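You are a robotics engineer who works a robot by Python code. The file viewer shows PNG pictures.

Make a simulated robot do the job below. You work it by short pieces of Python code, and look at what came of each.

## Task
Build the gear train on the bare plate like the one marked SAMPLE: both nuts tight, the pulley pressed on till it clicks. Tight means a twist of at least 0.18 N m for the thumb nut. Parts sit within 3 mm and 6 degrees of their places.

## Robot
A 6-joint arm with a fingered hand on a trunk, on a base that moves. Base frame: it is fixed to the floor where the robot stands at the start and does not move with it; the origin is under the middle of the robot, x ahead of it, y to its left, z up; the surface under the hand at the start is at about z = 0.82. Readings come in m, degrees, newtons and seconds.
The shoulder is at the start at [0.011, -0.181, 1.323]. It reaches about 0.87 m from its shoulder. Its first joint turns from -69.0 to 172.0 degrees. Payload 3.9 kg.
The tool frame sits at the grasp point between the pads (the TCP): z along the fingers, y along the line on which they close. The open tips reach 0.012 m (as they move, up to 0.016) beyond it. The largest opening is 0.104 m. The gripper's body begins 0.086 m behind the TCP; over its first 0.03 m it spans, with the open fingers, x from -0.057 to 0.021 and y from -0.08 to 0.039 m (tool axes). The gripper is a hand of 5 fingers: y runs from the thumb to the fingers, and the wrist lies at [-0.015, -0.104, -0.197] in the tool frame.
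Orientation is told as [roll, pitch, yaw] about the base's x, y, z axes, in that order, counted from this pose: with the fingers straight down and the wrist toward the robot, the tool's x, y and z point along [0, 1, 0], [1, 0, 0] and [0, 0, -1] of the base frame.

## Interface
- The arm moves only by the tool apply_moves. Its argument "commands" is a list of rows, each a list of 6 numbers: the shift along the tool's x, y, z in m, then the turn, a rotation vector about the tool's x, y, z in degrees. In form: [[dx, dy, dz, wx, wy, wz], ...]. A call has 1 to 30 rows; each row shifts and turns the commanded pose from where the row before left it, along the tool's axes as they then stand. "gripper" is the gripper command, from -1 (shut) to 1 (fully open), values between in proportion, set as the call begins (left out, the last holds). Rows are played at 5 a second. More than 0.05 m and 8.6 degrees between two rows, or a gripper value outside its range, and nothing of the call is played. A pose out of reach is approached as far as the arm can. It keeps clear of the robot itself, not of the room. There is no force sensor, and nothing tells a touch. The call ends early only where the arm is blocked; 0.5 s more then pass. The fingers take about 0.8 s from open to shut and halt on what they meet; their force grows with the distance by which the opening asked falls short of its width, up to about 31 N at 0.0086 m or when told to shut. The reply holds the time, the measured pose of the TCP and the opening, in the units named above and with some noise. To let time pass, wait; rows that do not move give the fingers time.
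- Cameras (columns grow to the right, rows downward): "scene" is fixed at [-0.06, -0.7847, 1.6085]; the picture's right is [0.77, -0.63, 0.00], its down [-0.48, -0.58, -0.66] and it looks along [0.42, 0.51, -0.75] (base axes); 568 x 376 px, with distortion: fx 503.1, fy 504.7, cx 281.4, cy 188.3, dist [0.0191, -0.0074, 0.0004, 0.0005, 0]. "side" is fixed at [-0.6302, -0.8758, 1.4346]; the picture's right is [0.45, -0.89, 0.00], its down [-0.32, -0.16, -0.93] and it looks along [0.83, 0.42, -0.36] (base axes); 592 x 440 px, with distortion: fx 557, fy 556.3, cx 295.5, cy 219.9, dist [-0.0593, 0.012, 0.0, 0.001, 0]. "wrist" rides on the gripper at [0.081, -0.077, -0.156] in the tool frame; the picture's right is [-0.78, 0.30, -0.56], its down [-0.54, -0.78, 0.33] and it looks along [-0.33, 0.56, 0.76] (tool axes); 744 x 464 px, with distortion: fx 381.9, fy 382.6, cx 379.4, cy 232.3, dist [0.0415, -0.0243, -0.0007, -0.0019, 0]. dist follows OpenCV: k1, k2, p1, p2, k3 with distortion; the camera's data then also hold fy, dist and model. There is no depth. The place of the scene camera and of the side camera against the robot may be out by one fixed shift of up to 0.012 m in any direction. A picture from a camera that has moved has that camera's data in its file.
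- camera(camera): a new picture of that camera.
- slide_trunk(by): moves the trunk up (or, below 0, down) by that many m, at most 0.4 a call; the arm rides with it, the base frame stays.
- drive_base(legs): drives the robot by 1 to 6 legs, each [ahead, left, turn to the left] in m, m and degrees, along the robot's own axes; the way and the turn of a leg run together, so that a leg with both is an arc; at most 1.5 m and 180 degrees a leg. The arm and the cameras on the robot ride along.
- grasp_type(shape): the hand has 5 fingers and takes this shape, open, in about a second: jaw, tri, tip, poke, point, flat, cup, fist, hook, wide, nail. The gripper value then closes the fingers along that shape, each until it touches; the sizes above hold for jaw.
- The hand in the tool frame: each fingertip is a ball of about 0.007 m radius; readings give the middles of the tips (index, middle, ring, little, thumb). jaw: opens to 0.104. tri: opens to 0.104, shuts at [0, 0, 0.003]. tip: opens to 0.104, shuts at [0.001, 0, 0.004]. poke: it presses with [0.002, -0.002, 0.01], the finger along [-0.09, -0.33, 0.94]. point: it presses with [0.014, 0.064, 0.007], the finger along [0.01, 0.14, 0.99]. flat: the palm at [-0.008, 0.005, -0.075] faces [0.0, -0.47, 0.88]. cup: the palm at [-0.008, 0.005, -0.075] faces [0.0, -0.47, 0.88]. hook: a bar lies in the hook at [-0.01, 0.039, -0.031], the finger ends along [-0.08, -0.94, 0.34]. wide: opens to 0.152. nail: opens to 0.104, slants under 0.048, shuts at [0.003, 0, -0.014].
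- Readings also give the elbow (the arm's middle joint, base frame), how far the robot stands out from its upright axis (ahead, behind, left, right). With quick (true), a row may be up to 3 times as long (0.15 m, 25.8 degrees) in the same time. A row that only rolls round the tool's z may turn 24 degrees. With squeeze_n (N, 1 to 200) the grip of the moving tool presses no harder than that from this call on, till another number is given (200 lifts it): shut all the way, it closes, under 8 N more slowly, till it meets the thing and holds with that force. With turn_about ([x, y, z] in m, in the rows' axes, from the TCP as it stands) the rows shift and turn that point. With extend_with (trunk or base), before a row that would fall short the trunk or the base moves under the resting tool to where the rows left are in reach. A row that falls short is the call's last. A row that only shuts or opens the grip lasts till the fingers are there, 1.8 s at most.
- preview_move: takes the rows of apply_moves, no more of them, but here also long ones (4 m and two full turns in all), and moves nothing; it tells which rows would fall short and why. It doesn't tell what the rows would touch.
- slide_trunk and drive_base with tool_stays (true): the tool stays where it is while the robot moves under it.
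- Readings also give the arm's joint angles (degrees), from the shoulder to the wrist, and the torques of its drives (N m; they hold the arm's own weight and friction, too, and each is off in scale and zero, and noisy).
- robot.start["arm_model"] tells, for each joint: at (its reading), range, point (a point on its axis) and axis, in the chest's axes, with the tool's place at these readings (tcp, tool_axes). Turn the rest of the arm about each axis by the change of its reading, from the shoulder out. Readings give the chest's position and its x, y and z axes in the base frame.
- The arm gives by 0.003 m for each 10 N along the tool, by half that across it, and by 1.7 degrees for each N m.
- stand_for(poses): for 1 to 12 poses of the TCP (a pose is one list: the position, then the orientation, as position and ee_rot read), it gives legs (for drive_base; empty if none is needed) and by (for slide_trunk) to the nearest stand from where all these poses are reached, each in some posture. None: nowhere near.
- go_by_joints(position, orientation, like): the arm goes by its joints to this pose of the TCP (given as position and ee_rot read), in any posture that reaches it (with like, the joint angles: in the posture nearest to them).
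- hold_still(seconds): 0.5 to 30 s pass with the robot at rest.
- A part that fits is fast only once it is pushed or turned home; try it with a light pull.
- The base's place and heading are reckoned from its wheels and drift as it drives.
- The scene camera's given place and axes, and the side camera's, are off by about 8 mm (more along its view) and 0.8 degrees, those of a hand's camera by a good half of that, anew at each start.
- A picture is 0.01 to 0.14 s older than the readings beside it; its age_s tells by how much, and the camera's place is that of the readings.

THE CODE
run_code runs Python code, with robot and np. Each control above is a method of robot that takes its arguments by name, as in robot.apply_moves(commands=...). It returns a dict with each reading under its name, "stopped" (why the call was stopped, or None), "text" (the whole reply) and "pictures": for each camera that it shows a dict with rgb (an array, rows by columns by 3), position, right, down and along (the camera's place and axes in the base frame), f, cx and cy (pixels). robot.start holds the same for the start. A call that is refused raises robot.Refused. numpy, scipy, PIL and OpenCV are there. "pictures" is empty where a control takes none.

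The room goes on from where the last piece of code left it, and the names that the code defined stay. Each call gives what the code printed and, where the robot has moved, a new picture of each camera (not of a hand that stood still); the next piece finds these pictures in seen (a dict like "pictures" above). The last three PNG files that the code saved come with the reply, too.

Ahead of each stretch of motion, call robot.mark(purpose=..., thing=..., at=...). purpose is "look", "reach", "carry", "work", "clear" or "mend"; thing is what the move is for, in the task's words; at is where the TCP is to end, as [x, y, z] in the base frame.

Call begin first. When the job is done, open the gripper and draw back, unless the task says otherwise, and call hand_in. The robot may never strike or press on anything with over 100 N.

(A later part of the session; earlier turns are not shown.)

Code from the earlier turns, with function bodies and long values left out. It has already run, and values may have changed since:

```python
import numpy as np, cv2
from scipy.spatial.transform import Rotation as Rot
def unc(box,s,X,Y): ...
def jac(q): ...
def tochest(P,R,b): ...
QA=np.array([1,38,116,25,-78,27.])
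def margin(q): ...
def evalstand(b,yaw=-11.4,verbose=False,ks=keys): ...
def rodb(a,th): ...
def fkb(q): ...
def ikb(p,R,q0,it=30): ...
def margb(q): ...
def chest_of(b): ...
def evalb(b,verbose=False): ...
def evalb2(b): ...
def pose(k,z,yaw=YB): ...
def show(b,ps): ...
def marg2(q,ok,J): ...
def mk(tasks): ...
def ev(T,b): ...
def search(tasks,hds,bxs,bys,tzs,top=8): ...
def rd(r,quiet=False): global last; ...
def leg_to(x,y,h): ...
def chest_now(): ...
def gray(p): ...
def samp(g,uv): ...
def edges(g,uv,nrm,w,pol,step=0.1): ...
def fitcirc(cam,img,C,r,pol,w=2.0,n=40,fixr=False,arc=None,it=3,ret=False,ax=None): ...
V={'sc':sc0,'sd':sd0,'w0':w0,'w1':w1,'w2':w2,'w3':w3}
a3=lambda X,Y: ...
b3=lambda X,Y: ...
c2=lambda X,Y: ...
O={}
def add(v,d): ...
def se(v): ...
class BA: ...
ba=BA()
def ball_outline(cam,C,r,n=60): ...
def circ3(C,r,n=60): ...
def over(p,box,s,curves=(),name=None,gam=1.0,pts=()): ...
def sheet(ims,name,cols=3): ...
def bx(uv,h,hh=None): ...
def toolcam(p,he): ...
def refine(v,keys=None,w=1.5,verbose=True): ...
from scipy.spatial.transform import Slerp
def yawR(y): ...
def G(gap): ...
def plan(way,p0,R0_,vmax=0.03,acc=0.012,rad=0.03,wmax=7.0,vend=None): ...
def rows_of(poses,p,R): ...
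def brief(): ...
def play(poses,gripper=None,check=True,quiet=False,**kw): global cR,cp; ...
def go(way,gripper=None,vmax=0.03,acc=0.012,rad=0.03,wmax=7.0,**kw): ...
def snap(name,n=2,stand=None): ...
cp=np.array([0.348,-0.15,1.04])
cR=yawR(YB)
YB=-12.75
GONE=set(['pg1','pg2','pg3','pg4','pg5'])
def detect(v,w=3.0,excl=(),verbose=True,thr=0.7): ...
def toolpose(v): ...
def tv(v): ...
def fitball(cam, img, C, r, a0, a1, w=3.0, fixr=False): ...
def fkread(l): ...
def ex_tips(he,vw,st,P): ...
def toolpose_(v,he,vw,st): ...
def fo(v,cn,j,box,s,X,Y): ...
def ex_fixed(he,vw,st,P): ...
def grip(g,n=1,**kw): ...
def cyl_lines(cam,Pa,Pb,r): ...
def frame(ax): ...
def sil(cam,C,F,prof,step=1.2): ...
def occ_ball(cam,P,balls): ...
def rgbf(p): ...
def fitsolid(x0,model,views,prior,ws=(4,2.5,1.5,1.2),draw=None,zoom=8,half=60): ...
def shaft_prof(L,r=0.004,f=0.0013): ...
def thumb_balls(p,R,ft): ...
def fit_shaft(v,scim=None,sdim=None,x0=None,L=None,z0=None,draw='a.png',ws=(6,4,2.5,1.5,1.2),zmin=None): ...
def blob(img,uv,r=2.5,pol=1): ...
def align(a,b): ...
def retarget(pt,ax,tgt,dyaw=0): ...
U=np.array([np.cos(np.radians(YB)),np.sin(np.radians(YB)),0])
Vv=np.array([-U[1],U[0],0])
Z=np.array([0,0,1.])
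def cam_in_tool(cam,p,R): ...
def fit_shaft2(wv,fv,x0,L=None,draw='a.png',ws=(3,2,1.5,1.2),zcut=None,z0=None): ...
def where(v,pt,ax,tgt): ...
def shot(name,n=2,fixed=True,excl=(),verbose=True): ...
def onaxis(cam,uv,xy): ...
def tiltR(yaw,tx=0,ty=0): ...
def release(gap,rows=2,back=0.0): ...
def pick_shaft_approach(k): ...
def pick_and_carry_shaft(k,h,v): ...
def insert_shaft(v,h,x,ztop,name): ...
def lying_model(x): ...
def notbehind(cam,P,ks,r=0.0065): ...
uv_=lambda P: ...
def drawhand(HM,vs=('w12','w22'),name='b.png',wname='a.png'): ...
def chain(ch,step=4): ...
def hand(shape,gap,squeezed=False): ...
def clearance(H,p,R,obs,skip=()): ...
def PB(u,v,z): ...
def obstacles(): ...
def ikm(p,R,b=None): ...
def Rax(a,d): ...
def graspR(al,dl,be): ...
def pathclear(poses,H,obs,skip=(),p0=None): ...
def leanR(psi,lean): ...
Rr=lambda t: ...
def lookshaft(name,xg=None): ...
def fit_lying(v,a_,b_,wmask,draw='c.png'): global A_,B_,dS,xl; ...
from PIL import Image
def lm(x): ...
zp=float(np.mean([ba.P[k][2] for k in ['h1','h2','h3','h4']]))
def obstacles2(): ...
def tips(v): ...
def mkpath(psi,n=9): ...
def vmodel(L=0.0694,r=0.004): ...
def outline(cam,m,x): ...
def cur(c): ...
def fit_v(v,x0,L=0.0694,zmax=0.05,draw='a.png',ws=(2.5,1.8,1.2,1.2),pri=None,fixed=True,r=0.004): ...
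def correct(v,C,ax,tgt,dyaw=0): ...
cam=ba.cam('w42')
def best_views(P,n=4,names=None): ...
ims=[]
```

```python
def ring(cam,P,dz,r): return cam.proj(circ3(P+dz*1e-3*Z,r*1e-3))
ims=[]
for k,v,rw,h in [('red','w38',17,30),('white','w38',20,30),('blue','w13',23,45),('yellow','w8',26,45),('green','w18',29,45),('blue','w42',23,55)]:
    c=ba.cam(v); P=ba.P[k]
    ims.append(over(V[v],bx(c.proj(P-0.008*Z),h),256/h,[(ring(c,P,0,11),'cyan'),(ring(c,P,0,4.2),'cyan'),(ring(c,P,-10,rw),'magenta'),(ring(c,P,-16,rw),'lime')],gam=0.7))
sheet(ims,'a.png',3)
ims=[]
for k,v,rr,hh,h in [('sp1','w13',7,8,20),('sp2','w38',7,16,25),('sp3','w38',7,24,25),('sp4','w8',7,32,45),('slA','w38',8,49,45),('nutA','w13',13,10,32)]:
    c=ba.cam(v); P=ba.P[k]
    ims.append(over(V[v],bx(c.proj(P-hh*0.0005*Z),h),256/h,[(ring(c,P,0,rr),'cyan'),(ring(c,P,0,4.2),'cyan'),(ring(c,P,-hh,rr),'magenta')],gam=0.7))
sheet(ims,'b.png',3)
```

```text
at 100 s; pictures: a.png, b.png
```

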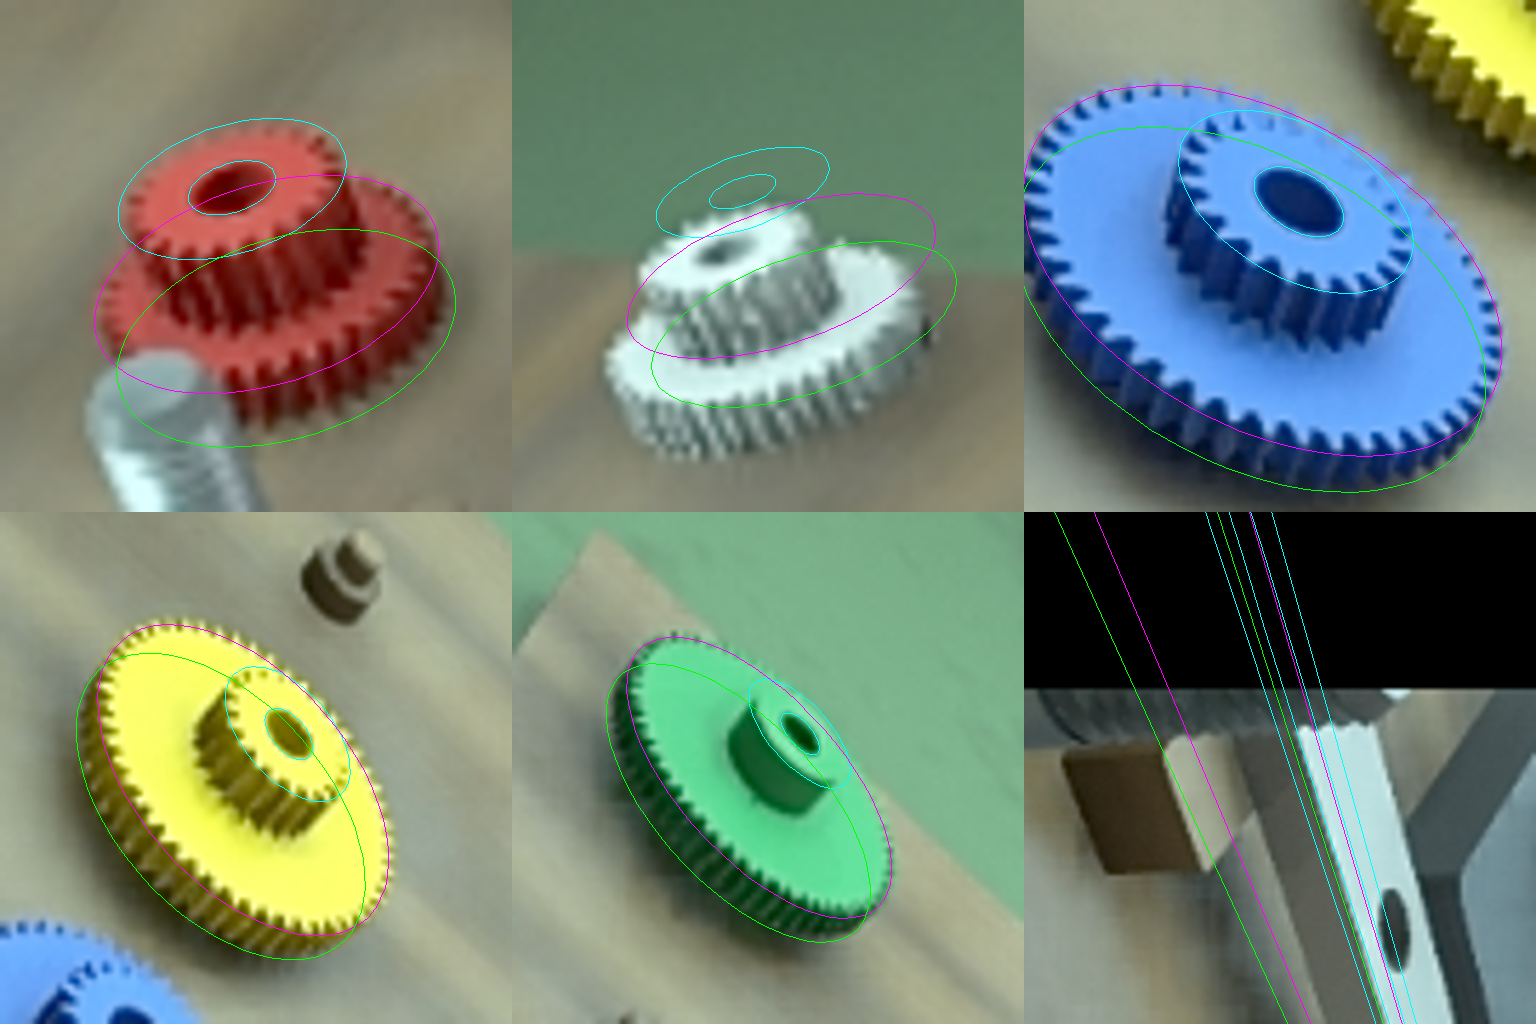

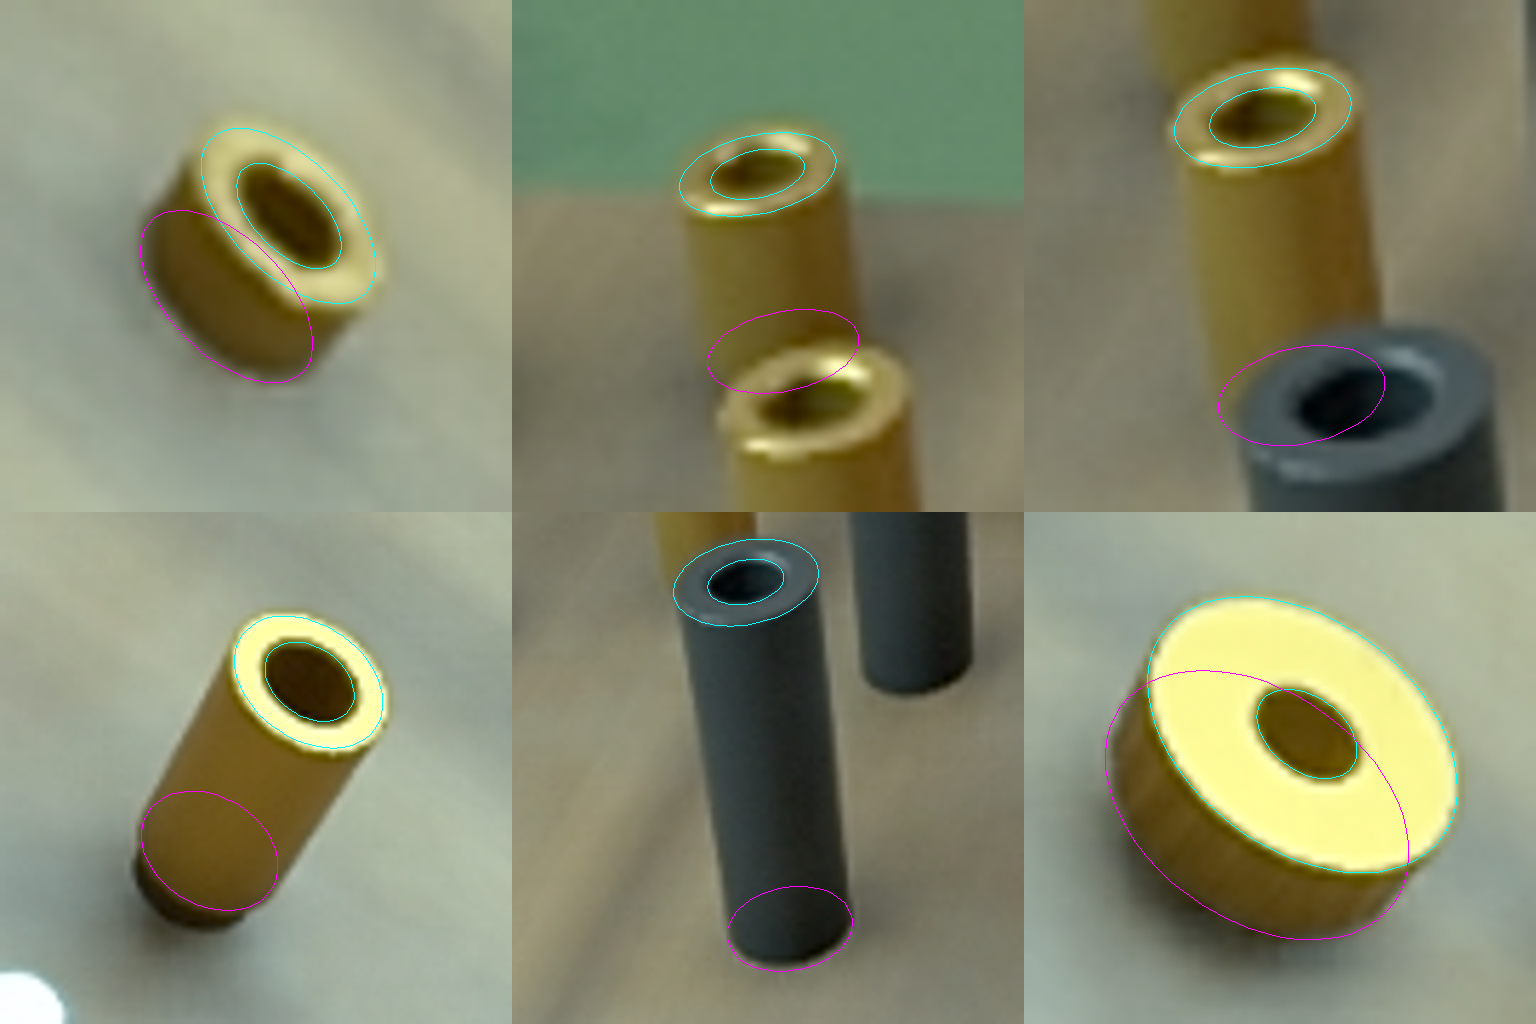

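```python
ba.same=[g for g in ba.same if 'red' not in g[1]]+[(2,['blue','yellow','green'],0.0003),(2,['red','white'],0.0003)]
for k in ('red','white'):
    for kk in [key for key in O if key[0]==k]: print(kk,np.round(O[kk],1),ba.sig.get(kk))
ba.P['white']=PB(215,-272,0); ba.P['red']=PB(77,-189,0)
cam=ba.cam('w38'); o=fitcirc(cam,V['w38'],cam.onz(unc(bx(cam.proj(PB(222.4,-276.1,6.7-8)),30),256/30,728-512,252),zp),0.004,1,w=1.5,n=32); print(o)
O[('white','w38')]=o[0]; ba.sig[('white','w38')]=0.25; O.pop(('white','w35'),None)
ba.solve(0)
for v in ['w31','w32','w33','w34','w35','w36','w37','w38']: detect(v,verbose=False)
ba.solve(0)
zp=float(np.mean([ba.P[k][2] for k in ['h1','h2','h3','h4']])); print(zp)
for k in ['red','white','blue','yellow','green','sp1','sp2','sp3','sp4','slA','slB','nutA','nutB','pul','drum','studD','studM','h1','h2','h3']: print(k,uv_(ba.P[k]),np.round(ba.sd[k]*1e3,2))
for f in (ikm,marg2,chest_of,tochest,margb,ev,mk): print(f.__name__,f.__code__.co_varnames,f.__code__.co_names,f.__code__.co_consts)
print(QA, robot.start['arm_model'])
```

```text
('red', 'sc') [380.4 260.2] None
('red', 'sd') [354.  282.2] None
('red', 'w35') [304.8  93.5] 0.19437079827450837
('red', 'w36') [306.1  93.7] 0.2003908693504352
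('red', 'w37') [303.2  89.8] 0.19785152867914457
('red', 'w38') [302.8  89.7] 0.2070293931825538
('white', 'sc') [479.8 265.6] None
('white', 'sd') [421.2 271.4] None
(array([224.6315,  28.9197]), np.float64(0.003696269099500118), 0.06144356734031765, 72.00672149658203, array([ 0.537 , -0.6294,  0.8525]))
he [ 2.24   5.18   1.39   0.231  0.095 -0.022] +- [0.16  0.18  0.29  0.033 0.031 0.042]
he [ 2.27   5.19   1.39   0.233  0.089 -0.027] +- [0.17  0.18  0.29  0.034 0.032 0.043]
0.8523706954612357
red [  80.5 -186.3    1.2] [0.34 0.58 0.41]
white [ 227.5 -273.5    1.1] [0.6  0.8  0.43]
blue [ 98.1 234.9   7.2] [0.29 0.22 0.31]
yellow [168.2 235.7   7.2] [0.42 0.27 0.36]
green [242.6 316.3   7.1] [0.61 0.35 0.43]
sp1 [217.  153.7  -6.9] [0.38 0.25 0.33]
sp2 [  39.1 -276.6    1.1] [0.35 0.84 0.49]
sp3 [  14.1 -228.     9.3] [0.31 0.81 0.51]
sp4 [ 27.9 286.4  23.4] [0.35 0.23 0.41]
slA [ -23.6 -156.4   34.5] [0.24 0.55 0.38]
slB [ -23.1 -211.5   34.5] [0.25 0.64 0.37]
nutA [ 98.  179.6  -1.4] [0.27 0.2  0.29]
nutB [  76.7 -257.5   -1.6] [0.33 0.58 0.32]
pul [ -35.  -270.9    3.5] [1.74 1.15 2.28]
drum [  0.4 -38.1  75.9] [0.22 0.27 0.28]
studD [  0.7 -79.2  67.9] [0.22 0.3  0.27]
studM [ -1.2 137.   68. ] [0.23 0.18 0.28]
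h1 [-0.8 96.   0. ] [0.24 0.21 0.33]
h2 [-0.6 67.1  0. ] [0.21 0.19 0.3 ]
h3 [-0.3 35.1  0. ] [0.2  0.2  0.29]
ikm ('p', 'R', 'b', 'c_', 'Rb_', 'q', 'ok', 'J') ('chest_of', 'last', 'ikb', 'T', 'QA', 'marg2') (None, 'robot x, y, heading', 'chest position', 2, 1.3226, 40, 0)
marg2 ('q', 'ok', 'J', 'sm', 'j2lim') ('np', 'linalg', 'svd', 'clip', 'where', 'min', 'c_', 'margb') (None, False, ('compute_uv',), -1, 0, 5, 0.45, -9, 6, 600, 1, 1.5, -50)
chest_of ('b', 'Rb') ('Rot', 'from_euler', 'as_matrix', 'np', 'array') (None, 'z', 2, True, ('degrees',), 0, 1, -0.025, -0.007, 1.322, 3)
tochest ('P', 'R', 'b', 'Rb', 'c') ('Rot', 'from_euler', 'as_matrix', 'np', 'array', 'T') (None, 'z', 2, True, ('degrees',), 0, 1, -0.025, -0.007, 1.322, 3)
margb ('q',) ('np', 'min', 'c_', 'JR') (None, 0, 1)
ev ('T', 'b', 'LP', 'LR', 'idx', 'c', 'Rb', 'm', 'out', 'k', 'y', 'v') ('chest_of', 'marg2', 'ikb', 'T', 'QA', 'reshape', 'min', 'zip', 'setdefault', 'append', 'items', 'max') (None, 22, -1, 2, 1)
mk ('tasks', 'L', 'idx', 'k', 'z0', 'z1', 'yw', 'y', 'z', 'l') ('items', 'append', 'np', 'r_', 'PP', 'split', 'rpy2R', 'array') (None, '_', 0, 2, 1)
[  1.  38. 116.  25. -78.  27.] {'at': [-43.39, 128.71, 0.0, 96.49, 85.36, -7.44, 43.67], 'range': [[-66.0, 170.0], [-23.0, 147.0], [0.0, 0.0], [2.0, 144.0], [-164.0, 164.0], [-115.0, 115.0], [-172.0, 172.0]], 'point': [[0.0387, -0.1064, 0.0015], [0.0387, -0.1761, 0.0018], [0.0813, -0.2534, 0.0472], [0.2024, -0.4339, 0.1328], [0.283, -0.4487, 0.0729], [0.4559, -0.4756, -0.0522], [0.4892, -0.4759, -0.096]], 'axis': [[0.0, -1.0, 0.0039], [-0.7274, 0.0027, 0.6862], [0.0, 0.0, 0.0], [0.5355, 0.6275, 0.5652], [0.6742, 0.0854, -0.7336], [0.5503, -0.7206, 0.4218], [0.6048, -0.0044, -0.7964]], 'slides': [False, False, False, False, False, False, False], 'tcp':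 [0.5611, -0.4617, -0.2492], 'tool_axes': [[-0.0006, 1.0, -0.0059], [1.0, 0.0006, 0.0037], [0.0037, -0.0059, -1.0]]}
at 100 s; pictures: none, as the robot has not moved
```

```python
ST=8.2
GE={'red':('h1',0,16.5),'white':('h2',1,20),'blue':('h3',2,23),'yellow':('h4',3,26),'green':('drum',4,29)}
SP={'sp1':('h2',ST),'sp2':('h3',2*ST),'sp3':('h4',3*ST),'sp4':('drum',4*ST),'slA':('studD',49),'slB':('studM',49)}
def cyl(k,r,z0,z1): return ('cyl',ba.P[k][:2].copy(),r*1e-3,zp+z0*1e-3,zp+z1*1e-3)
def world(done=()):
    o={k:v for k,v in obstacles2().items() if k not in ('slA','slB')}
    for k in ('h1','h2','h3','h4'): o[k]=cyl(k,4,0,60)
    o['drum']=cyl('drum',4,0,76)
    for k,(h,lv,rw) in GE.items():
        if k in done: o[k]=cyl(h,rw,lv*ST,lv*ST+6); o[k+'P']=cyl(h,11,lv*ST,lv*ST+15.5)
        else: t=uv_(ba.P[k])[2]; o[k]=cyl(k,rw,-16,t-9.5); o[k+'P']=cyl(k,11,-16,t)
    for k,(h,L) in SP.items():
        o[k]=cyl(h,7.8,0,L) if k in done else cyl(k,7.8,-16,uv_(ba.P[k])[2])
    for k,r in (('nutA',13),('nutB',13),('pul',19)):
        if k not in done: o[k]=cyl(k,r,-16,uv_(ba.P[k])[2])
    return o
OBS=world(); print(OBS['screen'],OBS['sample'])
def tcp_for(P,zc,yaw,ay=2.3,ax=0):
    R=yawR(YB+yaw); return np.r_[P[:2],zp+zc*1e-3]-R@np.array([ax,ay,3.5])*1e-3,R
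yaws=np.arange(-90,91,10); print('yaw   ',' '.join('%3d'%y for y in yaws))
done=[]
seq=['sp4','sp1','sp2','sp3','red','white','blue','yellow','green','slA','slB']
for k in seq:
    o=world(done)
    if k in SP: h=SP[k][0]; zc=max(8,SP[k][1]-5); gaps=(7,20)
    else: h=GE[k][0]; zc=GE[k][1]*ST+13; gaps=(14,26)
    for sh in ('tri','jaw'):
        out=[]
        for y in yaws:
            p,R=tcp_for(ba.P[h],zc,y,ax=0 if sh=='tri' else -2.5)
            out.append(min(clearance(hand(sh,g,g==gaps[0]),p+dz*Z,R,o,skip=('plate',k,k+'P',('index',h),('middle',h),('thumb',h)))[0][0] for g in gaps for dz in (0,0.01,0.02,0.03)))
        print('%-6s'%k,' '.join('%3d'%c for c in out),sh)
    done.append(k)
```

```text
('box', array([ 0.5096, -0.3917,  0.8923]), array([[ 0.9753,  0.2207,  0.    ],
       [-0.2207,  0.9753,  0.    ],
       [ 0.    ,  0.    ,  1.    ]]), array([0.003, 0.07 , 0.056])) ('box', array([ 0.54  , -0.3935,  0.8823]), array([[ 0.9753,  0.2207,  0.    ],
       [-0.2207,  0.9753,  0.    ],
       [ 0.    ,  0.    ,  1.    ]]), array([0.014, 0.125, 0.05 ]))
yaw    -90 -80 -70 -60 -50 -40 -30 -20 -10   0  10  20  30  40  50  60  70  80  90
sp4     -6  -6  -2   0  -2  -6  -3  -4  -4  -2   0   1   7   8   3   0  -3  -3  -7 tri
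sp4     -5  -7  -4  -4  -8  -6  -5  -8  -8  -1   5  12  11   7   2  -1  -4  -2  -5 jaw
sp1    -11 -11 -10  -5  -5  -9 -10  -7  -6  -5  -5  -3  -1   1  -2  -7 -11  -8 -11 tri
sp1     -9 -13  -8  -3  -7 -10  -8  -5  -3   0   4   7   4   0  -4  -8 -11  -6  -9 jaw
sp2    -11 -12  -8  -3  -5 -11  -8  -5  -3  -5  -5  -1   1   3   0  -5 -10  -8 -11 tri
sp2     -9 -14  -9  -4  -8 -10  -6  -3  -4   0   5   8   5   2  -2  -6 -11  -7  -9 jaw
sp3    -10 -10  -5  -1  -4  -9  -6  -3  -6  -8  -9  -4   2   5   1  -3  -8  -7 -11 tri
sp3     -8 -12  -7  -4 -11  -8  -6  -6  -6  -3   2   8   8   4   0  -4  -9  -6  -9 jaw
red    -10 -10 -11  -6  -3  -6  -9 -10  -9  -8  -7  -5  -1   2   4   0  -4  -6 -11 tri
red     -8 -12  -9  -5  -4  -7 -10  -7  -2   1   5   9  12   7   3  -1  -4  -3  -8 jaw
white  -11 -10 -10  -5  -5  -9 -10  -7  -6  -4  -4  -1   1   0  -1  -6 -10  -7 -11 tri
white   -8 -12  -8  -3  -6 -10  -8  -5  -1   3   4   3   1   0  -2  -7 -11  -7  -9 jaw
blue   -11  -9  -8  -3  -4  -5  -5  -2   0   1   2   3   3   1   0  -4  -9  -8  -9 tri
blue    -8 -11  -7  -3  -8 -10  -5  -3  -1   3   7   5   3   1  -1  -5  -9  -7  -8 jaw
yellow  -8  -7  -6  -2  -4  -8  -6  -2  -1   0   0   2   5   3   1  -2  -4  -4 -10 tri
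yellow  -6  -8  -5  -5 -10  -7  -3  -5  -4   2   7   7   5   3   1  -2  -5  -3  -8 jaw
green   -2  -1   0   1   4   3   4   6   7   7   7   7   7   6   4   1   0   0  -2 tri
green   -1  -2   0  -1  -6  -5  -5  -7  -5   2   7   7   7   6   4   1   0   1  -1 jaw
slA     -4  -3  -1  -1  -1   0   1   2   1   0   0  -1  -1  -1  -1  -1  -1  -1  -1 tri
slA     -3  -4  -2  -1  -1  -1   0   1   1   0   0  -1  -1  -1  -1  -1  -2  -1  -1 jaw
slB      7   5   4   4   7   9  10  11  14  16  17  18  18  18  15  10   6   3   1 tri
slB      7   5   4   2  -2  -3  -3  -5  -6  -1   5  12  16  16  16  13   8   4   2 jaw
at 100 s; pictures: none, as the robot has not moved
```

```python
import time
yaws=np.arange(-90,91,10); PK={}
print('yaw   ',' '.join('%3d'%y for y in yaws))
done=[]
for k in ['sp4','sp1','sp2','sp3','red','white','slA','slB','blue','yellow','green','nutA','nutB','pul']:
    o=world(done); top=uv_(ba.P[k])[2]
    zc=top-{'sp1':1,'red':2.5,'white':2.5,'blue':2.5,'yellow':2.5,'green':2.5}.get(k,5); g=22 if k in SP else (30 if k in GE else (38 if 'nut' in k else 50))
    out=[]
    for y in yaws:
        p,R=tcp_for(ba.P[k],zc,y,ax=-2.5)
        out.append(min(clearance(hand('jaw',g),p+dz*Z,R,o,skip=('board','bench',k,k+'P'))[0][0] for dz in (0,0.02)))
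    print('%-6s'%k,' '.join('%3d'%min(c,99) for c in out)); PK[k]=(zc,[y for y,c in zip(yaws,out) if c>5])
    done.append(k)
def mkT(items):
    LP=[];LR=[];idx=[]
    for name,P,z0,z1,ys in items:
        for y in ys:
            for z in (z0,z1):
                p,R=tcp_for(P,z,y); LP.append(p);LR.append(R)
            idx.append((name,y))
    return np.array(LP),np.array(LR),idx
def evT(T,b,full=False):
    LP,LR,idx=T; c,Rb=chest_of(b); q,ok,J=ikb((LP-c)@Rb,Rb.T@LR,QA,25); m=marg2(q,ok,J).reshape(-1,2).min(1); out={}
    for (k,y),v in zip(idx,m): out.setdefault(k,[]).append((round(float(v)),int(y)))
    return out if full else {k:max(v) for k,v in out.items()}
items=[(k,ba.P[k],PK[k][0],PK[k][0]+50,[y for y in PK[k][1] if y%20==0] or PK[k][1]) for k in PK]+[(h,ba.P[h],z0,z1,[15]) for h,z0,z1 in [('studM',44,125),('h1',12,85),('h2',8,85),('h3',10,90),('h4',18,95),('drum',28,115),('studD',44,125)]]
TT=mkT(items); t=time.time(); print(len(TT[0]),evT(TT,(-0.2768,0.1095,18.6,0)),time.time()-t)
```

```text
yaw    -90 -80 -70 -60 -50 -40 -30 -20 -10   0  10  20  30  40  50  60  70  80  90
sp4     22  25  27  30  33  30  28  26  25  24  24  24  25  27  29  31  34  37  36
sp1     34  27  22  18  17  18  19  21  22  22  21  20  21  18  16  15  16  20  25
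sp2     14  15  12  10  11  10   7   5   3   2   3   4   4   3   3   0  -3  -5  -5
sp3     11  10  11  11   5   0  -4  -7  -7  -4   0   6  12  16  16  17  18  17  13
red     27  26  23  20  19  17  16  17  20  25  29  28  28  24  22  21  17  16  19
white   38  38  40  44  50  57  56  56  56  60  69  80  77  73  70  67  66  66  65
slA     19  17  17  13  10   9   7   6   8  12  18  25  32  31  27  23  19  16  15
slB     29  29  28  26  25  25  26  27  29  32  35  37  34  32  30  28  27  26  26
blue    17  15  15  11   9   7   8  10  14  18  17  16  13  10   9  10  11  13  11
yellow  34  33  34  37  41  47  54  59  56  53  49  46  44  43  43  44  45  43  40
green   99  99  99  99  99  99  99  99  99  99  99  99  99  99  99  99  99  99  99
nutA    -6  -5  -3  -6  -5  -5 -10 -10  -7  -2   2   7  13  19  19  15  10   5   0
nutB    47  50  47  51  62  68  62  58  54  51  49  50  52  55  59  65  63  60  55
pul     99  99  99  96  96  99  99  99  99  99  99  99  99  99  99  99  99  99  99
240 {'sp4': (32, 20), 'sp1': (-50, 80), 'sp2': (-50, -20), 'sp3': (-50, 80), 'red': (-50, 80), 'white': (-50, 80), 'slA': (37, -40), 'slB': (18, -60), 'blue': (-50, 80), 'yellow': (-50, 80), 'green': (-50, 80), 'nutA': (-50, 80), 'nutB': (-50, 80), 'pul': (-50, 80), 'studM': (42, 15), 'h1': (50, 15), 'h2': (50, 15), 'h3': (46, 15), 'h4': (42, 15), 'drum': (37, 15), 'studD': (30, 15)} 0.12170124053955078
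at 100 s; pictures: none, as the robot has not moved
```

```python
t=time.time(); RES={}
for h in (-20,-10,0,10,20,30,40):
  for ub in (0.0,-0.04,-0.08):
    for y in (-0.2,-0.14,-0.08,-0.02,0.04,0.1,0.14):
      x=(ub+0.198*y)/0.98
      for tz in (0,-0.08,-0.16):
        if time.time()-t>100: break
        RES[(round(x,3),y,h,tz)]=evT(TT,(x,y,h,tz))
print(len(RES),time.time()-t)
PL=['studM','h1','h2','h3','h4','drum','studD']
sc_=sorted(RES,key=lambda b:-sum(min(v[0],15)>8 for v in RES[b].values())-0.001*sum(min(v[0],25) for v in RES[b].values()))
for b in sc_[:14]: print(b,'miss',[k for k,v in RES[b].items() if v[0]<=8],'min ok',min(v[0] for v in RES[b].values() if v[0]>8))
```

```text
441 42.235225439071655
(-0.013, 0.14, -10, 0) miss ['sp4', 'white', 'green'] min ok 11
(-0.053, 0.14, -10, -0.08) miss ['sp4', 'white', 'green'] min ok 10
(-0.061, 0.1, 0, 0) miss ['white', 'green', 'studD'] min ok 14
(-0.013, 0.14, -10, -0.08) miss ['sp4', 'white', 'green', 'studM'] min ok 10
(0.028, 0.14, -10, 0) miss ['sp4', 'white', 'green', 'studD'] min ok 10
(-0.021, 0.1, -10, 0) miss ['sp4', 'white', 'green', 'studM'] min ok 9
(-0.021, 0.1, -10, -0.08) miss ['sp4', 'white', 'yellow', 'green', 'studM'] min ok 10
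(-0.053, 0.14, -10, -0.16) miss ['sp4', 'white', 'green', 'studM', 'h1'] min ok 11
(-0.074, 0.04, 0, -0.08) miss ['sp4', 'white', 'green', 'studM', 'studD'] min ok 13
(-0.021, 0.1, 0, 0) miss ['white', 'green', 'h4', 'drum', 'studD'] min ok 11
(-0.013, 0.14, 0, 0) miss ['white', 'h3', 'h4', 'drum', 'studD'] min ok 10
(-0.061, 0.1, 0, -0.08) miss ['white', 'green', 'h4', 'drum', 'studD'] min ok 10
(-0.053, 0.14, 0, 0) miss ['white', 'green', 'nutB', 'drum', 'studD'] min ok 12
(-0.074, 0.04, 10, 0) miss ['white', 'green', 'h4', 'drum', 'studD'] min ok 12
at 100 s; pictures: none, as the robot has not moved
```

```python
def bestfor(ks,n=6):
    s=sorted(RES,key=lambda b:-min(RES[b][k][0] for k in ks))
    print(ks)
    for b in s[:n]: print('  ',b,min(RES[b][k][0] for k in ks),{k:RES[b][k] for k in ks if k not in PL},{k:RES[b][k][0] for k in PL},'also',[k for k in PK if k not in ks and RES[b][k][0]>8])
bestfor(['sp1','sp2','sp3','red','white','h1','h2','h3','h4'])
bestfor(['sp2','sp3','red','white','h1','h2','h3','h4'])
bestfor(['blue','yellow','green','h3','h4','drum'])
bestfor(['green','drum'])
bestfor(['slA','slB','nutA','nutB','pul','studM','studD','drum'])
```

```text
['sp1', 'sp2', 'sp3', 'red', 'white', 'h1', 'h2', 'h3', 'h4']
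   (-0.098, -0.08, 20, 0) 5 {'sp1': (37, 40), 'sp2': (13, -80), 'sp3': (15, -80), 'red': (28, -40), 'white': (24, -20)} {'studM': -4, 'h1': 5, 'h2': 12, 'h3': 17, 'h4': 15, 'drum': -50, 'studD': -50} also ['sp4', 'blue', 'yellow', 'nutA', 'nutB']
   (-0.045, -0.02, 10, 0) 1 {'sp1': (31, 40), 'sp2': (26, -80), 'sp3': (18, 80), 'red': (38, -40), 'white': (6, -20)} {'studM': -11, 'h1': 1, 'h2': 12, 'h3': 14, 'h4': 13, 'drum': -50, 'studD': -50} also ['blue', 'yellow', 'nutA', 'nutB']
   (0.008, 0.04, -10, -0.16) -7 {'sp1': (15, 80), 'sp2': (20, -40), 'sp3': (24, 60), 'red': (37, 20), 'white': (19, -40)} {'studM': -24, 'h1': -7, 'h2': -6, 'h3': -1, 'h4': 7, 'drum': 9, 'studD': -50} also ['slA', 'slB', 'nutB', 'pul']
   (-0.098, -0.08, 10, -0.08) -8 {'sp1': (22, 40), 'sp2': (17, -60), 'sp3': (12, -60), 'red': (32, -20), 'white': (33, -20)} {'studM': -17, 'h1': -8, 'h2': 1, 'h3': 12, 'h4': 13, 'drum': 10, 'studD': -50} also ['blue', 'yellow', 'nutA', 'nutB']
   (-0.045, -0.02, 0, -0.16) -9 {'sp1': (20, 60), 'sp2': (14, -60), 'sp3': (23, 80), 'red': (28, 60), 'white': (36, -20)} {'studM': -22, 'h1': -9, 'h2': -4, 'h3': -3, 'h4': 6, 'drum': -50, 'studD': -50} also ['nutB']
   (-0.11, -0.14, 20, 0) -9 {'sp1': (25, 40), 'sp2': (16, -60), 'sp3': (18, -60), 'red': (34, -20), 'white': (38, -20)} {'studM': -16, 'h1': -9, 'h2': -3, 'h3': 4, 'h4': 15, 'drum': 13, 'studD': -50} also ['slA', 'blue', 'yellow', 'nutA', 'nutB']
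['sp2', 'sp3', 'red', 'white', 'h1', 'h2', 'h3', 'h4']
   (-0.098, -0.08, 20, 0) 5 {'sp2': (13, -80), 'sp3': (15, -80), 'red': (28, -40), 'white': (24, -20)} {'studM': -4, 'h1': 5, 'h2': 12, 'h3': 17, 'h4': 15, 'drum': -50, 'studD': -50} also ['sp4', 'sp1', 'blue', 'yellow', 'nutA', 'nutB']
   (-0.045, -0.02, 10, 0) 1 {'sp2': (26, -80), 'sp3': (18, 80), 'red': (38, -40), 'white': (6, -20)} {'studM': -11, 'h1': 1, 'h2': 12, 'h3': 14, 'h4': 13, 'drum': -50, 'studD': -50} also ['sp1', 'blue', 'yellow', 'nutA', 'nutB']
   (0.008, 0.04, -10, -0.16) -7 {'sp2': (20, -40), 'sp3': (24, 60), 'red': (37, 20), 'white': (19, -40)} {'studM': -24, 'h1': -7, 'h2': -6, 'h3': -1, 'h4': 7, 'drum': 9, 'studD': -50} also ['sp1', 'slA', 'slB', 'nutB', 'pul']
   (-0.098, -0.08, 10, -0.08) -8 {'sp2': (17, -60), 'sp3': (12, -60), 'red': (32, -20), 'white': (33, -20)} {'studM': -17, 'h1': -8, 'h2': 1, 'h3': 12, 'h4': 13, 'drum': 10, 'studD': -50} also ['sp1', 'blue', 'yellow', 'nutA', 'nutB']
   (-0.045, -0.02, 0, -0.16) -9 {'sp2': (14, -60), 'sp3': (23, 80), 'red': (28, 60), 'white': (36, -20)} {'studM': -22, 'h1': -9, 'h2': -4, 'h3': -3, 'h4': 6, 'drum': -50, 'studD': -50} also ['sp1', 'nutB']
   (-0.11, -0.14, 20, 0) -9 {'sp2': (16, -60), 'sp3': (18, -60), 'red': (34, -20), 'white': (38, -20)} {'studM': -16, 'h1': -9, 'h2': -3, 'h3': 4, 'h4': 15, 'drum': 13, 'studD': -50} also ['sp1', 'slA', 'blue', 'yellow', 'nutA', 'nutB']
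['blue', 'yellow', 'green', 'h3', 'h4', 'drum']
   (-0.013, 0.14, -10, -0.16) 0 {'blue': (9, 40), 'yellow': (15, 60), 'green': (0, 40)} {'studM': -6, 'h1': 8, 'h2': 15, 'h3': 20, 'h4': 23, 'drum': 11, 'studD': -50} also ['sp1', 'sp2', 'sp3', 'red', 'slA', 'slB', 'nutA', 'nutB', 'pul']
   (0.028, 0.14, -10, 0) -5 {'blue': (16, 60), 'yellow': (18, 80), 'green': (-5, 20)} {'studM': 10, 'h1': 21, 'h2': 23, 'h3': 24, 'h4': 27, 'drum': 11, 'studD': -50} also ['sp1', 'sp2', 'sp3', 'red', 'slA', 'slB', 'nutA', 'nutB', 'pul']
   (-0.021, 0.1, -10, -0.16) -5 {'blue': (6, 60), 'yellow': (11, 80), 'green': (-5, 40)} {'studM': -9, 'h1': 1, 'h2': 5, 'h3': 12, 'h4': 19, 'drum': 22, 'studD': 10} also ['sp1', 'sp2', 'sp3', 'red', 'slA', 'slB', 'nutA', 'nutB', 'pul']
   (-0.013, 0.14, -10, -0.08) -5 {'blue': (15, 60), 'yellow': (15, 60), 'green': (-5, 20)} {'studM': 7, 'h1': 20, 'h2': 22, 'h3': 24, 'h4': 26, 'drum': 22, 'studD': 10} also ['sp1', 'sp2', 'sp3', 'red', 'slA', 'slB', 'nutA', 'nutB', 'pul']
   (0.008, 0.04, -10, -0.16) -10 {'blue': (-4, 80), 'yellow': (1, 80), 'green': (-10, 60)} {'studM': -24, 'h1': -7, 'h2': -6, 'h3': -1, 'h4': 7, 'drum': 9, 'studD': -50} also ['sp1', 'sp2', 'sp3', 'red', 'white', 'slA', 'slB', 'nutB', 'pul']
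   (0.02, 0.1, -10, 0) -11 {'blue': (11, 80), 'yellow': (12, 80), 'green': (-11, 20)} {'studM': -5, 'h1': 8, 'h2': 17, 'h3': 21, 'h4': 23, 'drum': 24, 'studD': -50} also ['sp1', 'sp2', 'sp3', 'red', 'slA', 'slB', 'nutA', 'nutB', 'pul']
['green', 'drum']
   (-0.013, 0.14, -10, -0.16) 0 {'green': (0, 40)} {'studM': -6, 'h1': 8, 'h2': 15, 'h3': 20, 'h4': 23, 'drum': 11, 'studD': -50} also ['sp1', 'sp2', 'sp3', 'red', 'slA', 'slB', 'blue', 'yellow', 'nutA', 'nutB', 'pul']
   (-0.04, -0.2, 30, 0) -2 {'green': (11, 40)} {'studM': -39, 'h1': -32, 'h2': -24, 'h3': -11, 'h4': 3, 'drum': -2, 'studD': -50} also ['sp1', 'red', 'white', 'blue', 'yellow', 'nutA']
   (-0.04, -0.2, 20, -0.08) -4 {'green': (-2, 40)} {'studM': -57, 'h1': -48, 'h2': -41, 'h3': -32, 'h4': -20, 'drum': -4, 'studD': -50} also ['sp1', 'white', 'yellow', 'nutA']
   (0.028, 0.14, -10, 0) -5 {'green': (-5, 20)} {'studM': 10, 'h1': 21, 'h2': 23, 'h3': 24, 'h4': 27, 'drum': 11, 'studD': -50} also ['sp1', 'sp2', 'sp3', 'red', 'slA', 'slB', 'blue', 'yellow', 'nutA', 'nutB', 'pul']
   (-0.021, 0.1, -10, -0.16) -5 {'green': (-5, 40)} {'studM': -9, 'h1': 1, 'h2': 5, 'h3': 12, 'h4': 19, 'drum': 22, 'studD': 10} also ['sp1', 'sp2', 'sp3', 'red', 'slA', 'slB', 'yellow', 'nutA', 'nutB', 'pul']
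   (-0.013, 0.14, -10, -0.08) -5 {'green': (-5, 20)} {'studM': 7, 'h1': 20, 'h2': 22, 'h3': 24, 'h4': 26, 'drum': 22, 'studD': 10} also ['sp1', 'sp2', 'sp3', 'red', 'slA', 'slB', 'blue', 'yellow', 'nutA', 'nutB', 'pul']
['slA', 'slB', 'nutA', 'nutB', 'pul', 'studM', 'studD', 'drum']
   (-0.013, 0.14, -10, 0) 11 {'slA': (44, -40), 'slB': (42, -40), 'nutA': (25, 60), 'nutB': (12, -40), 'pul': (49, -60)} {'studM': 11, 'h1': 21, 'h2': 29, 'h3': 31, 'h4': 33, 'drum': 35, 'studD': 34} also ['sp1', 'sp2', 'sp3', 'red', 'blue', 'yellow']
   (-0.053, 0.14, -10, -0.08) 10 {'slA': (35, 40), 'slB': (39, -40), 'nutA': (22, 60), 'nutB': (20, -40), 'pul': (39, -40)} {'studM': 10, 'h1': 19, 'h2': 23, 'h3': 26, 'h4': 31, 'drum': 34, 'studD': 38} also ['sp1', 'sp2', 'sp3', 'red', 'blue', 'yellow']
   (-0.013, 0.14, -10, -0.08) 7 {'slA': (26, 40), 'slB': (29, -60), 'nutA': (22, 40), 'nutB': (39, -40), 'pul': (33, -60)} {'studM': 7, 'h1': 20, 'h2': 22, 'h3': 24, 'h4': 26, 'drum': 22, 'studD': 10} also ['sp1', 'sp2', 'sp3', 'red', 'blue', 'yellow']
   (-0.061, 0.1, -10, -0.08) 3 {'slA': (38, 40), 'slB': (34, -40), 'nutA': (16, 80), 'nutB': (40, -40), 'pul': (40, -40)} {'studM': 3, 'h1': 14, 'h2': 18, 'h3': 21, 'h4': 25, 'drum': 28, 'studD': 33} also ['sp2', 'sp3', 'red', 'blue']
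   (-0.021, 0.1, -10, -0.08) 1 {'slA': (29, 60), 'slB': (27, 40), 'nutA': (17, 60), 'nutB': (45, -20), 'pul': (33, -60)} {'studM': 1, 'h1': 14, 'h2': 18, 'h3': 21, 'h4': 23, 'drum': 25, 'studD': 19} also ['sp1', 'sp2', 'sp3', 'red', 'blue']
   (-0.061, 0.1, -10, 0) 0 {'slA': (48, 0), 'slB': (51, -20), 'nutA': (16, 60), 'nutB': (5, -40), 'pul': (54, -40)} {'studM': 0, 'h1': 10, 'h2': 17, 'h3': 26, 'h4': 35, 'drum': 37, 'studD': 41} also ['sp2', 'sp3', 'red']
at 100 s; pictures: none, as the robot has not moved
```

```python
def T_for(picks,places):
    it=[(k,ba.P[k],PK[k][0],PK[k][0]+45,[y for y in PK[k][1] if -60<=y<=70]) for k in picks]
    PLZ={'studM':(44,125,[20,30]),'h1':(12,82,[20,30]),'h2':(8,82,[10,20]),'h3':(10,82,[10,20]),'h4':(18,88,[10,20]),'drum':(28,100,[10,20,30]),'studD':(44,125,[0,20])}
    return mkT(it+[(h,ba.P[h])+PLZ[h] for h in places])
def local(T,b0,n=250,seed=0,tzr=(-0.2,0.02),ymax=0.14):
    rng=np.random.default_rng(seed); best=None; b=np.array(b0,float)
    f=lambda b:(lambda e:min(v[0] for v in e.values())+0.02*np.mean([min(v[0],30) for v in e.values()]))(evT(T,tuple(b)))
    fb=f(b)
    for i in range(n):
        c=b+rng.normal(size=4)*np.array([0.02,0.03,4,0.03])*(1 if i<n/2 else 0.4); c[1]=min(c[1],ymax); c[0]=min(c[0],0.198*c[1]/0.98); c[3]=np.clip(c[3],*tzr)
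        fc=f(c)
        if fc>=fb: b,fb=c,fc
    return np.round(b,3),round(fb,1),evT(T,tuple(b))
t=time.time()
TR=T_for(['sp1','sp2','sp3','red','white'],['h1','h2','h3','h4'])
for b0 in [(-0.098,-0.08,20,0),(-0.045,-0.02,10,0),(0.008,0.04,-5,-0.05)]: print(local(TR,b0,200),time.time()-t)
TL=T_for(['blue','yellow','green'],['h3','h4','drum'])
for b0 in [(-0.013,0.14,-10,-0.16),(0.02,0.14,-3,-0.1)]: print(local(TL,b0,200),time.time()-t)
```

```text
(array([-0.122, -0.11 , 22.074,  0.016]), np.float64(12.4), {'sp1': (25, 20), 'sp2': (14, -60), 'sp3': (20, -60), 'red': (39, -30), 'white': (16, -20), 'h1': (12, 30), 'h2': (12, 20), 'h3': (20, 20), 'h4': (21, 10)}) 12.578025102615356
(array([-0.034, -0.015,  8.646,  0.003]), np.float64(11.3), {'sp1': (32, 60), 'sp2': (13, -60), 'sp3': (14, 70), 'red': (41, -40), 'white': (13, -30), 'h1': (11, 30), 'h2': (14, 20), 'h3': (14, 20), 'h4': (14, 20)}) 24.36770534515381
(array([-0.019,  0.14 , -1.677,  0.02 ]), np.float64(-49.6), {'sp1': (28, 10), 'sp2': (31, -50), 'sp3': (47, -60), 'red': (46, -40), 'white': (-50, 70), 'h1': (29, 30), 'h2': (29, 20), 'h3': (31, 20), 'h4': (30, 10)}) 37.09318494796753
(array([-0.028,  0.14 , -7.378, -0.19 ]), np.float64(4.3), {'blue': (9, 40), 'yellow': (18, 50), 'green': (4, 40), 'h3': (22, 20), 'h4': (17, 10), 'drum': (12, 30)}) 51.471128940582275
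(array([ 0.008,  0.092, -3.597,  0.02 ]), np.float64(0.3), {'blue': (18, 70), 'yellow': (19, 70), 'green': (0, 30), 'h3': (23, 20), 'h4': (25, 20), 'drum': (6, 10)}) 66.06839895248413
at 100 s; pictures: none, as the robot has not moved
```

```python
DONE=[]; OBS=world(DONE)
def chk(poses,H,o,skip=(),off=np.zeros(3),b=None):
    cl=[clearance(H,p+off,R,o,skip)[0] for p,R in poses]; i=int(np.argmin([c[0] for c in cl]))
    ms=[float(ikm(p,R,b)[0]) for p,R in poses]
    print('rows',len(poses),'clear',(round(cl[i][0],1),)+cl[i][1:],'at',i,'ik min',round(min(ms)),'at',int(np.argmin(ms)))
    return cl[i][0],min(ms)
ph,Rh=tcp_for(ba.P['sp4'],23.4+17,20,ay=1.8,ax=-2.2)
mid=Slerp([0,1],Rot.from_matrix([cR,Rh]))
p1=cp+0.002*Z
way=[(p1+0.03*Z+0.008*Vv,cR),(PB(8,130,105),mid(0.55).as_matrix()),(ph+0.04*Z-0.03*Vv,Rh),(ph,Rh)]
poses=plan(way,p1,cR,vmax=0.04,acc=0.012,rad=0.05)
c,m=chk(poses,hand('tip',18),OBS)
print(clearance(hand('jaw',104),ph,Rh,OBS)[:3])
if c>3 and m>10:
    robot.mark(purpose='clear',thing='shaft',at=[float(x) for x in p1+0.03*Z])
    play([(p1,cR),(p1,cR)],gripper=G(0.018),quiet=True)
    robot.mark(purpose='reach',thing='long spacer',at=[float(x) for x in ph])
    play(poses); rd(robot.grasp_type(shape='jaw')); print(last['fingertips']); shot('w43')
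```

```text
rows 14 clear (3.6, 'thumb', 'h4') at 0 ik min 32 at 13
[(26.76407677503728, 'thumb', 'rack'), (45.39880950994723, 'index', 'sp4'), (45.4838506156953, 'middle', 'sp4')]
t 104.1 p [0.4637, -0.0346, 0.8983] e [0.2, -0.1, 7.3] err mm [1.  0.2 2. ] gap 0.0195 q [43.7, 13.1, 0.0, 48.4, 7.4, -55.5, 3.5] tq [16.85, 3.72, 0.14, 7.9, -0.98, 0.76, 0.0]
time_s: 105.0
position: [0.4635, -0.0347, 0.8984]
ee_rot: [0.2, -0.1, 7.3]
finger_gap: 0.1005
shape: jaw
fingertips: [[0.0063, 0.0559, 0.004], [-0.011, 0.0542, 0.0046], [-0.028, 0.054, 0.0004], [-0.0428, 0.0487, -0.0144], [0.0002, -0.0593, 0.0016]]
joint angles: [43.7, 13.1, 0.0, 48.5, 7.4, -55.5, 3.5]
joint torques: [17.12, 4.39, 0.6, 7.37, -0.79, 0.77, -0.03]
elbow: [0.0478, -0.0518, 1.1118]
trunk travel left (down, up): [-0.425, 0.032]
robot x, y, heading: [-0.2768, 0.1095, 18.6]
stands out: [0.726, 0.307, 0.284, 0.442]
chest position: [-0.2997, 0.0981, 1.3231]
chest axes: [[0.9463, 0.3232, -0.0051], [-0.3232, 0.9463, 0.0028], [0.0057, -0.001, 1.0]]
[[0.0063, 0.0559, 0.004], [-0.011, 0.0542, 0.0046], [-0.028, 0.054, 0.0004], [-0.0428, 0.0487, -0.0144], [0.0002, -0.0593, 0.0016]]
w43 dpose [-0.49  0.51 -0.19] [ 0.001 -0.069 -0.024] sp4:0.02 green:0.02
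w43 tool [ 0.463  -0.0351  0.8968] [ 0.2384 -0.1501  7.3259] read [0.4635, -0.0347, 0.8984] [0.2, -0.1, 7.3]
at 105 s; pictures: scene, wrist, side
```

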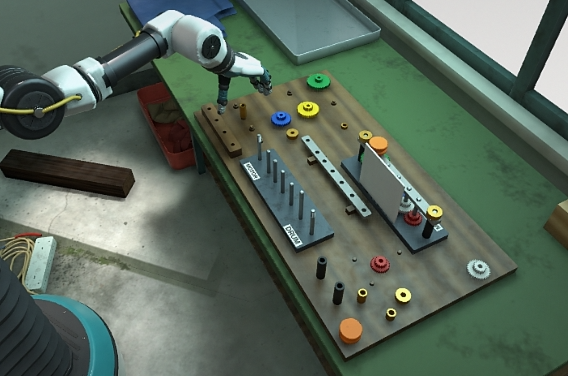

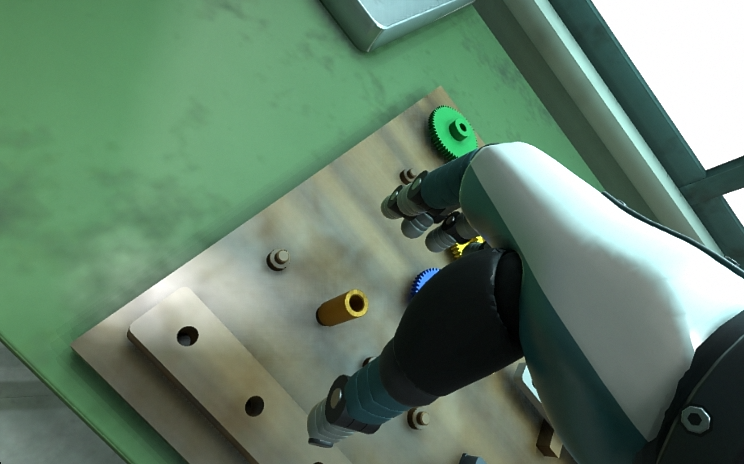

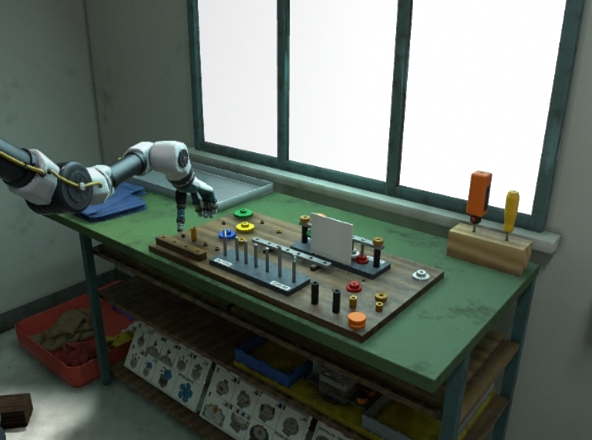

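```python
def off_of(v):
    tp,tR=toolpose(v); p0,R0_=V[v]['cmd']; return tp-p0, tR@R0_.T
def ftips(v):
    tp,tR=toolpose(v); return tp+np.array(V[v]['rd']['fingertips'])@tR.T
off,dR=off_of('w43'); print(off*1e3)
pg,Rg=tcp_for(ba.P['sp4'],23.4-6.5,20,ay=1.5,ax=-2.2); pg=pg-off
robot.mark(purpose='reach',thing='long spacer',at=[float(x) for x in pg])
r=go([(pg,Rg)],gripper=G(0.022),vmax=0.008,acc=0.004); print(last['fingertips'])
shot('w44',fixed=False)
tp,tR=toolpose('w44'); print('spacer top in tool',np.round(tR.T@(ba.P['sp4']-tp)*1e3,1))
```

```text
[ 0.3545 -0.323   0.519 ]
t 106.5 p [0.4622, -0.0335, 0.8722] e [0.2, -0.2, 7.3] err mm [-0.4  0.9 -0.1] gap 0.0252 q [44.6, 12.5, 0.0, 42.5, 7.1, -50.3, 3.0] tq [17.07, 4.06, 0.49, 6.84, -0.7, 0.77, -0.04]
[[0.0059, 0.018, 0.0041], [-0.0115, 0.0184, 0.0038], [-0.0266, 0.0196, -0.0003], [-0.0428, 0.0196, -0.011], [-0.0002, -0.0204, 0.0029]]
w44 dpose [ 0.31  0.59 -0.95] [ 0.01   0.201 -0.087] sp4:0.02 green:0.03
w44 tool [ 0.4626 -0.0337  0.8738] [ 0.2753 -0.0221  7.2142] read [0.4622, -0.0335, 0.8722] [0.2, -0.2, 7.3]
spacer top in tool [-3.3  1.7 -2. ]
at 106 s; pictures: scene, wrist, side
```

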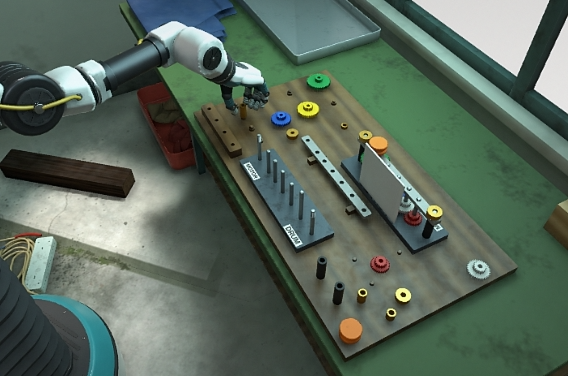

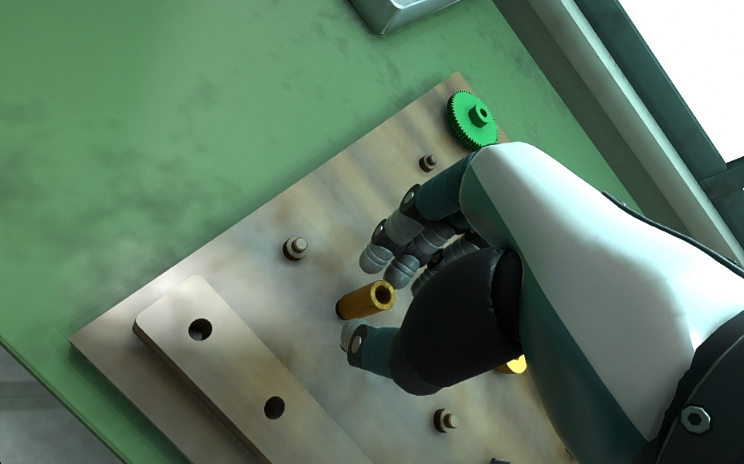

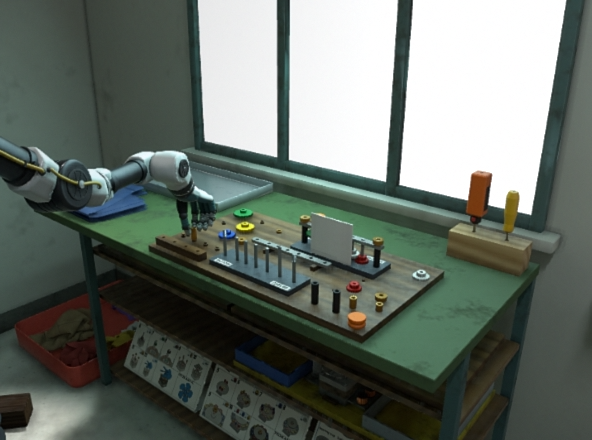

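```python
r=play([(cp,cR)]*2,gripper=G(0.004),squeeze_n=7); print(last['fingertips'])
shot('w45',fixed=False)
tp,tR=toolpose('w45'); print('spacer top in tool',np.round(tR.T@(ba.P['sp4']-tp)*1e3,1))
cam=ba.cam('w45'); P=ba.P['sp4']
over(V['w45'],(310,235,440,365),8,[(ring(cam,P,0,7.25),'cyan'),(ring(cam,P,0,4.3),'cyan'),(ring(cam,P,-32.5,7.25),'magenta')]+[(ball_outline(cam,b,0.0065),'yellow') for b in ftips('w45')],'a.png',gam=0.7)
```

```text
t 107.7 p [0.4627, -0.0349, 0.8726] e [0.2, -0.1, 7.3] err mm [ 0.1 -0.5  0.3] gap 0.0079 q [44.6, 12.6, 0.0, 42.3, 7.2, -50.2, 2.9] tq [16.56, 4.07, 0.35, 7.91, -0.87, 0.62, 0.03]
[[0.006, 0.0077, 0.0039], [-0.0115, 0.0119, 0.0047], [-0.0269, 0.0047, 0.0011], [-0.0432, 0.0072, -0.0129], [0.0002, -0.0106, 0.0022]]
w45 dpose [-0.22  0.58 -0.25] [ 0.085 -0.07  -0.008] green:0.02 nutA:0.03
w45 tool [ 0.4635 -0.0351  0.8724] [ 0.3079 -0.1267  7.3187] read [0.4627, -0.0349, 0.8726] [0.2, -0.1, 7.3]
spacer top in tool [-1.7  1.  -3.4]
at 108 s; pictures: scene, wrist, side, a.png
```

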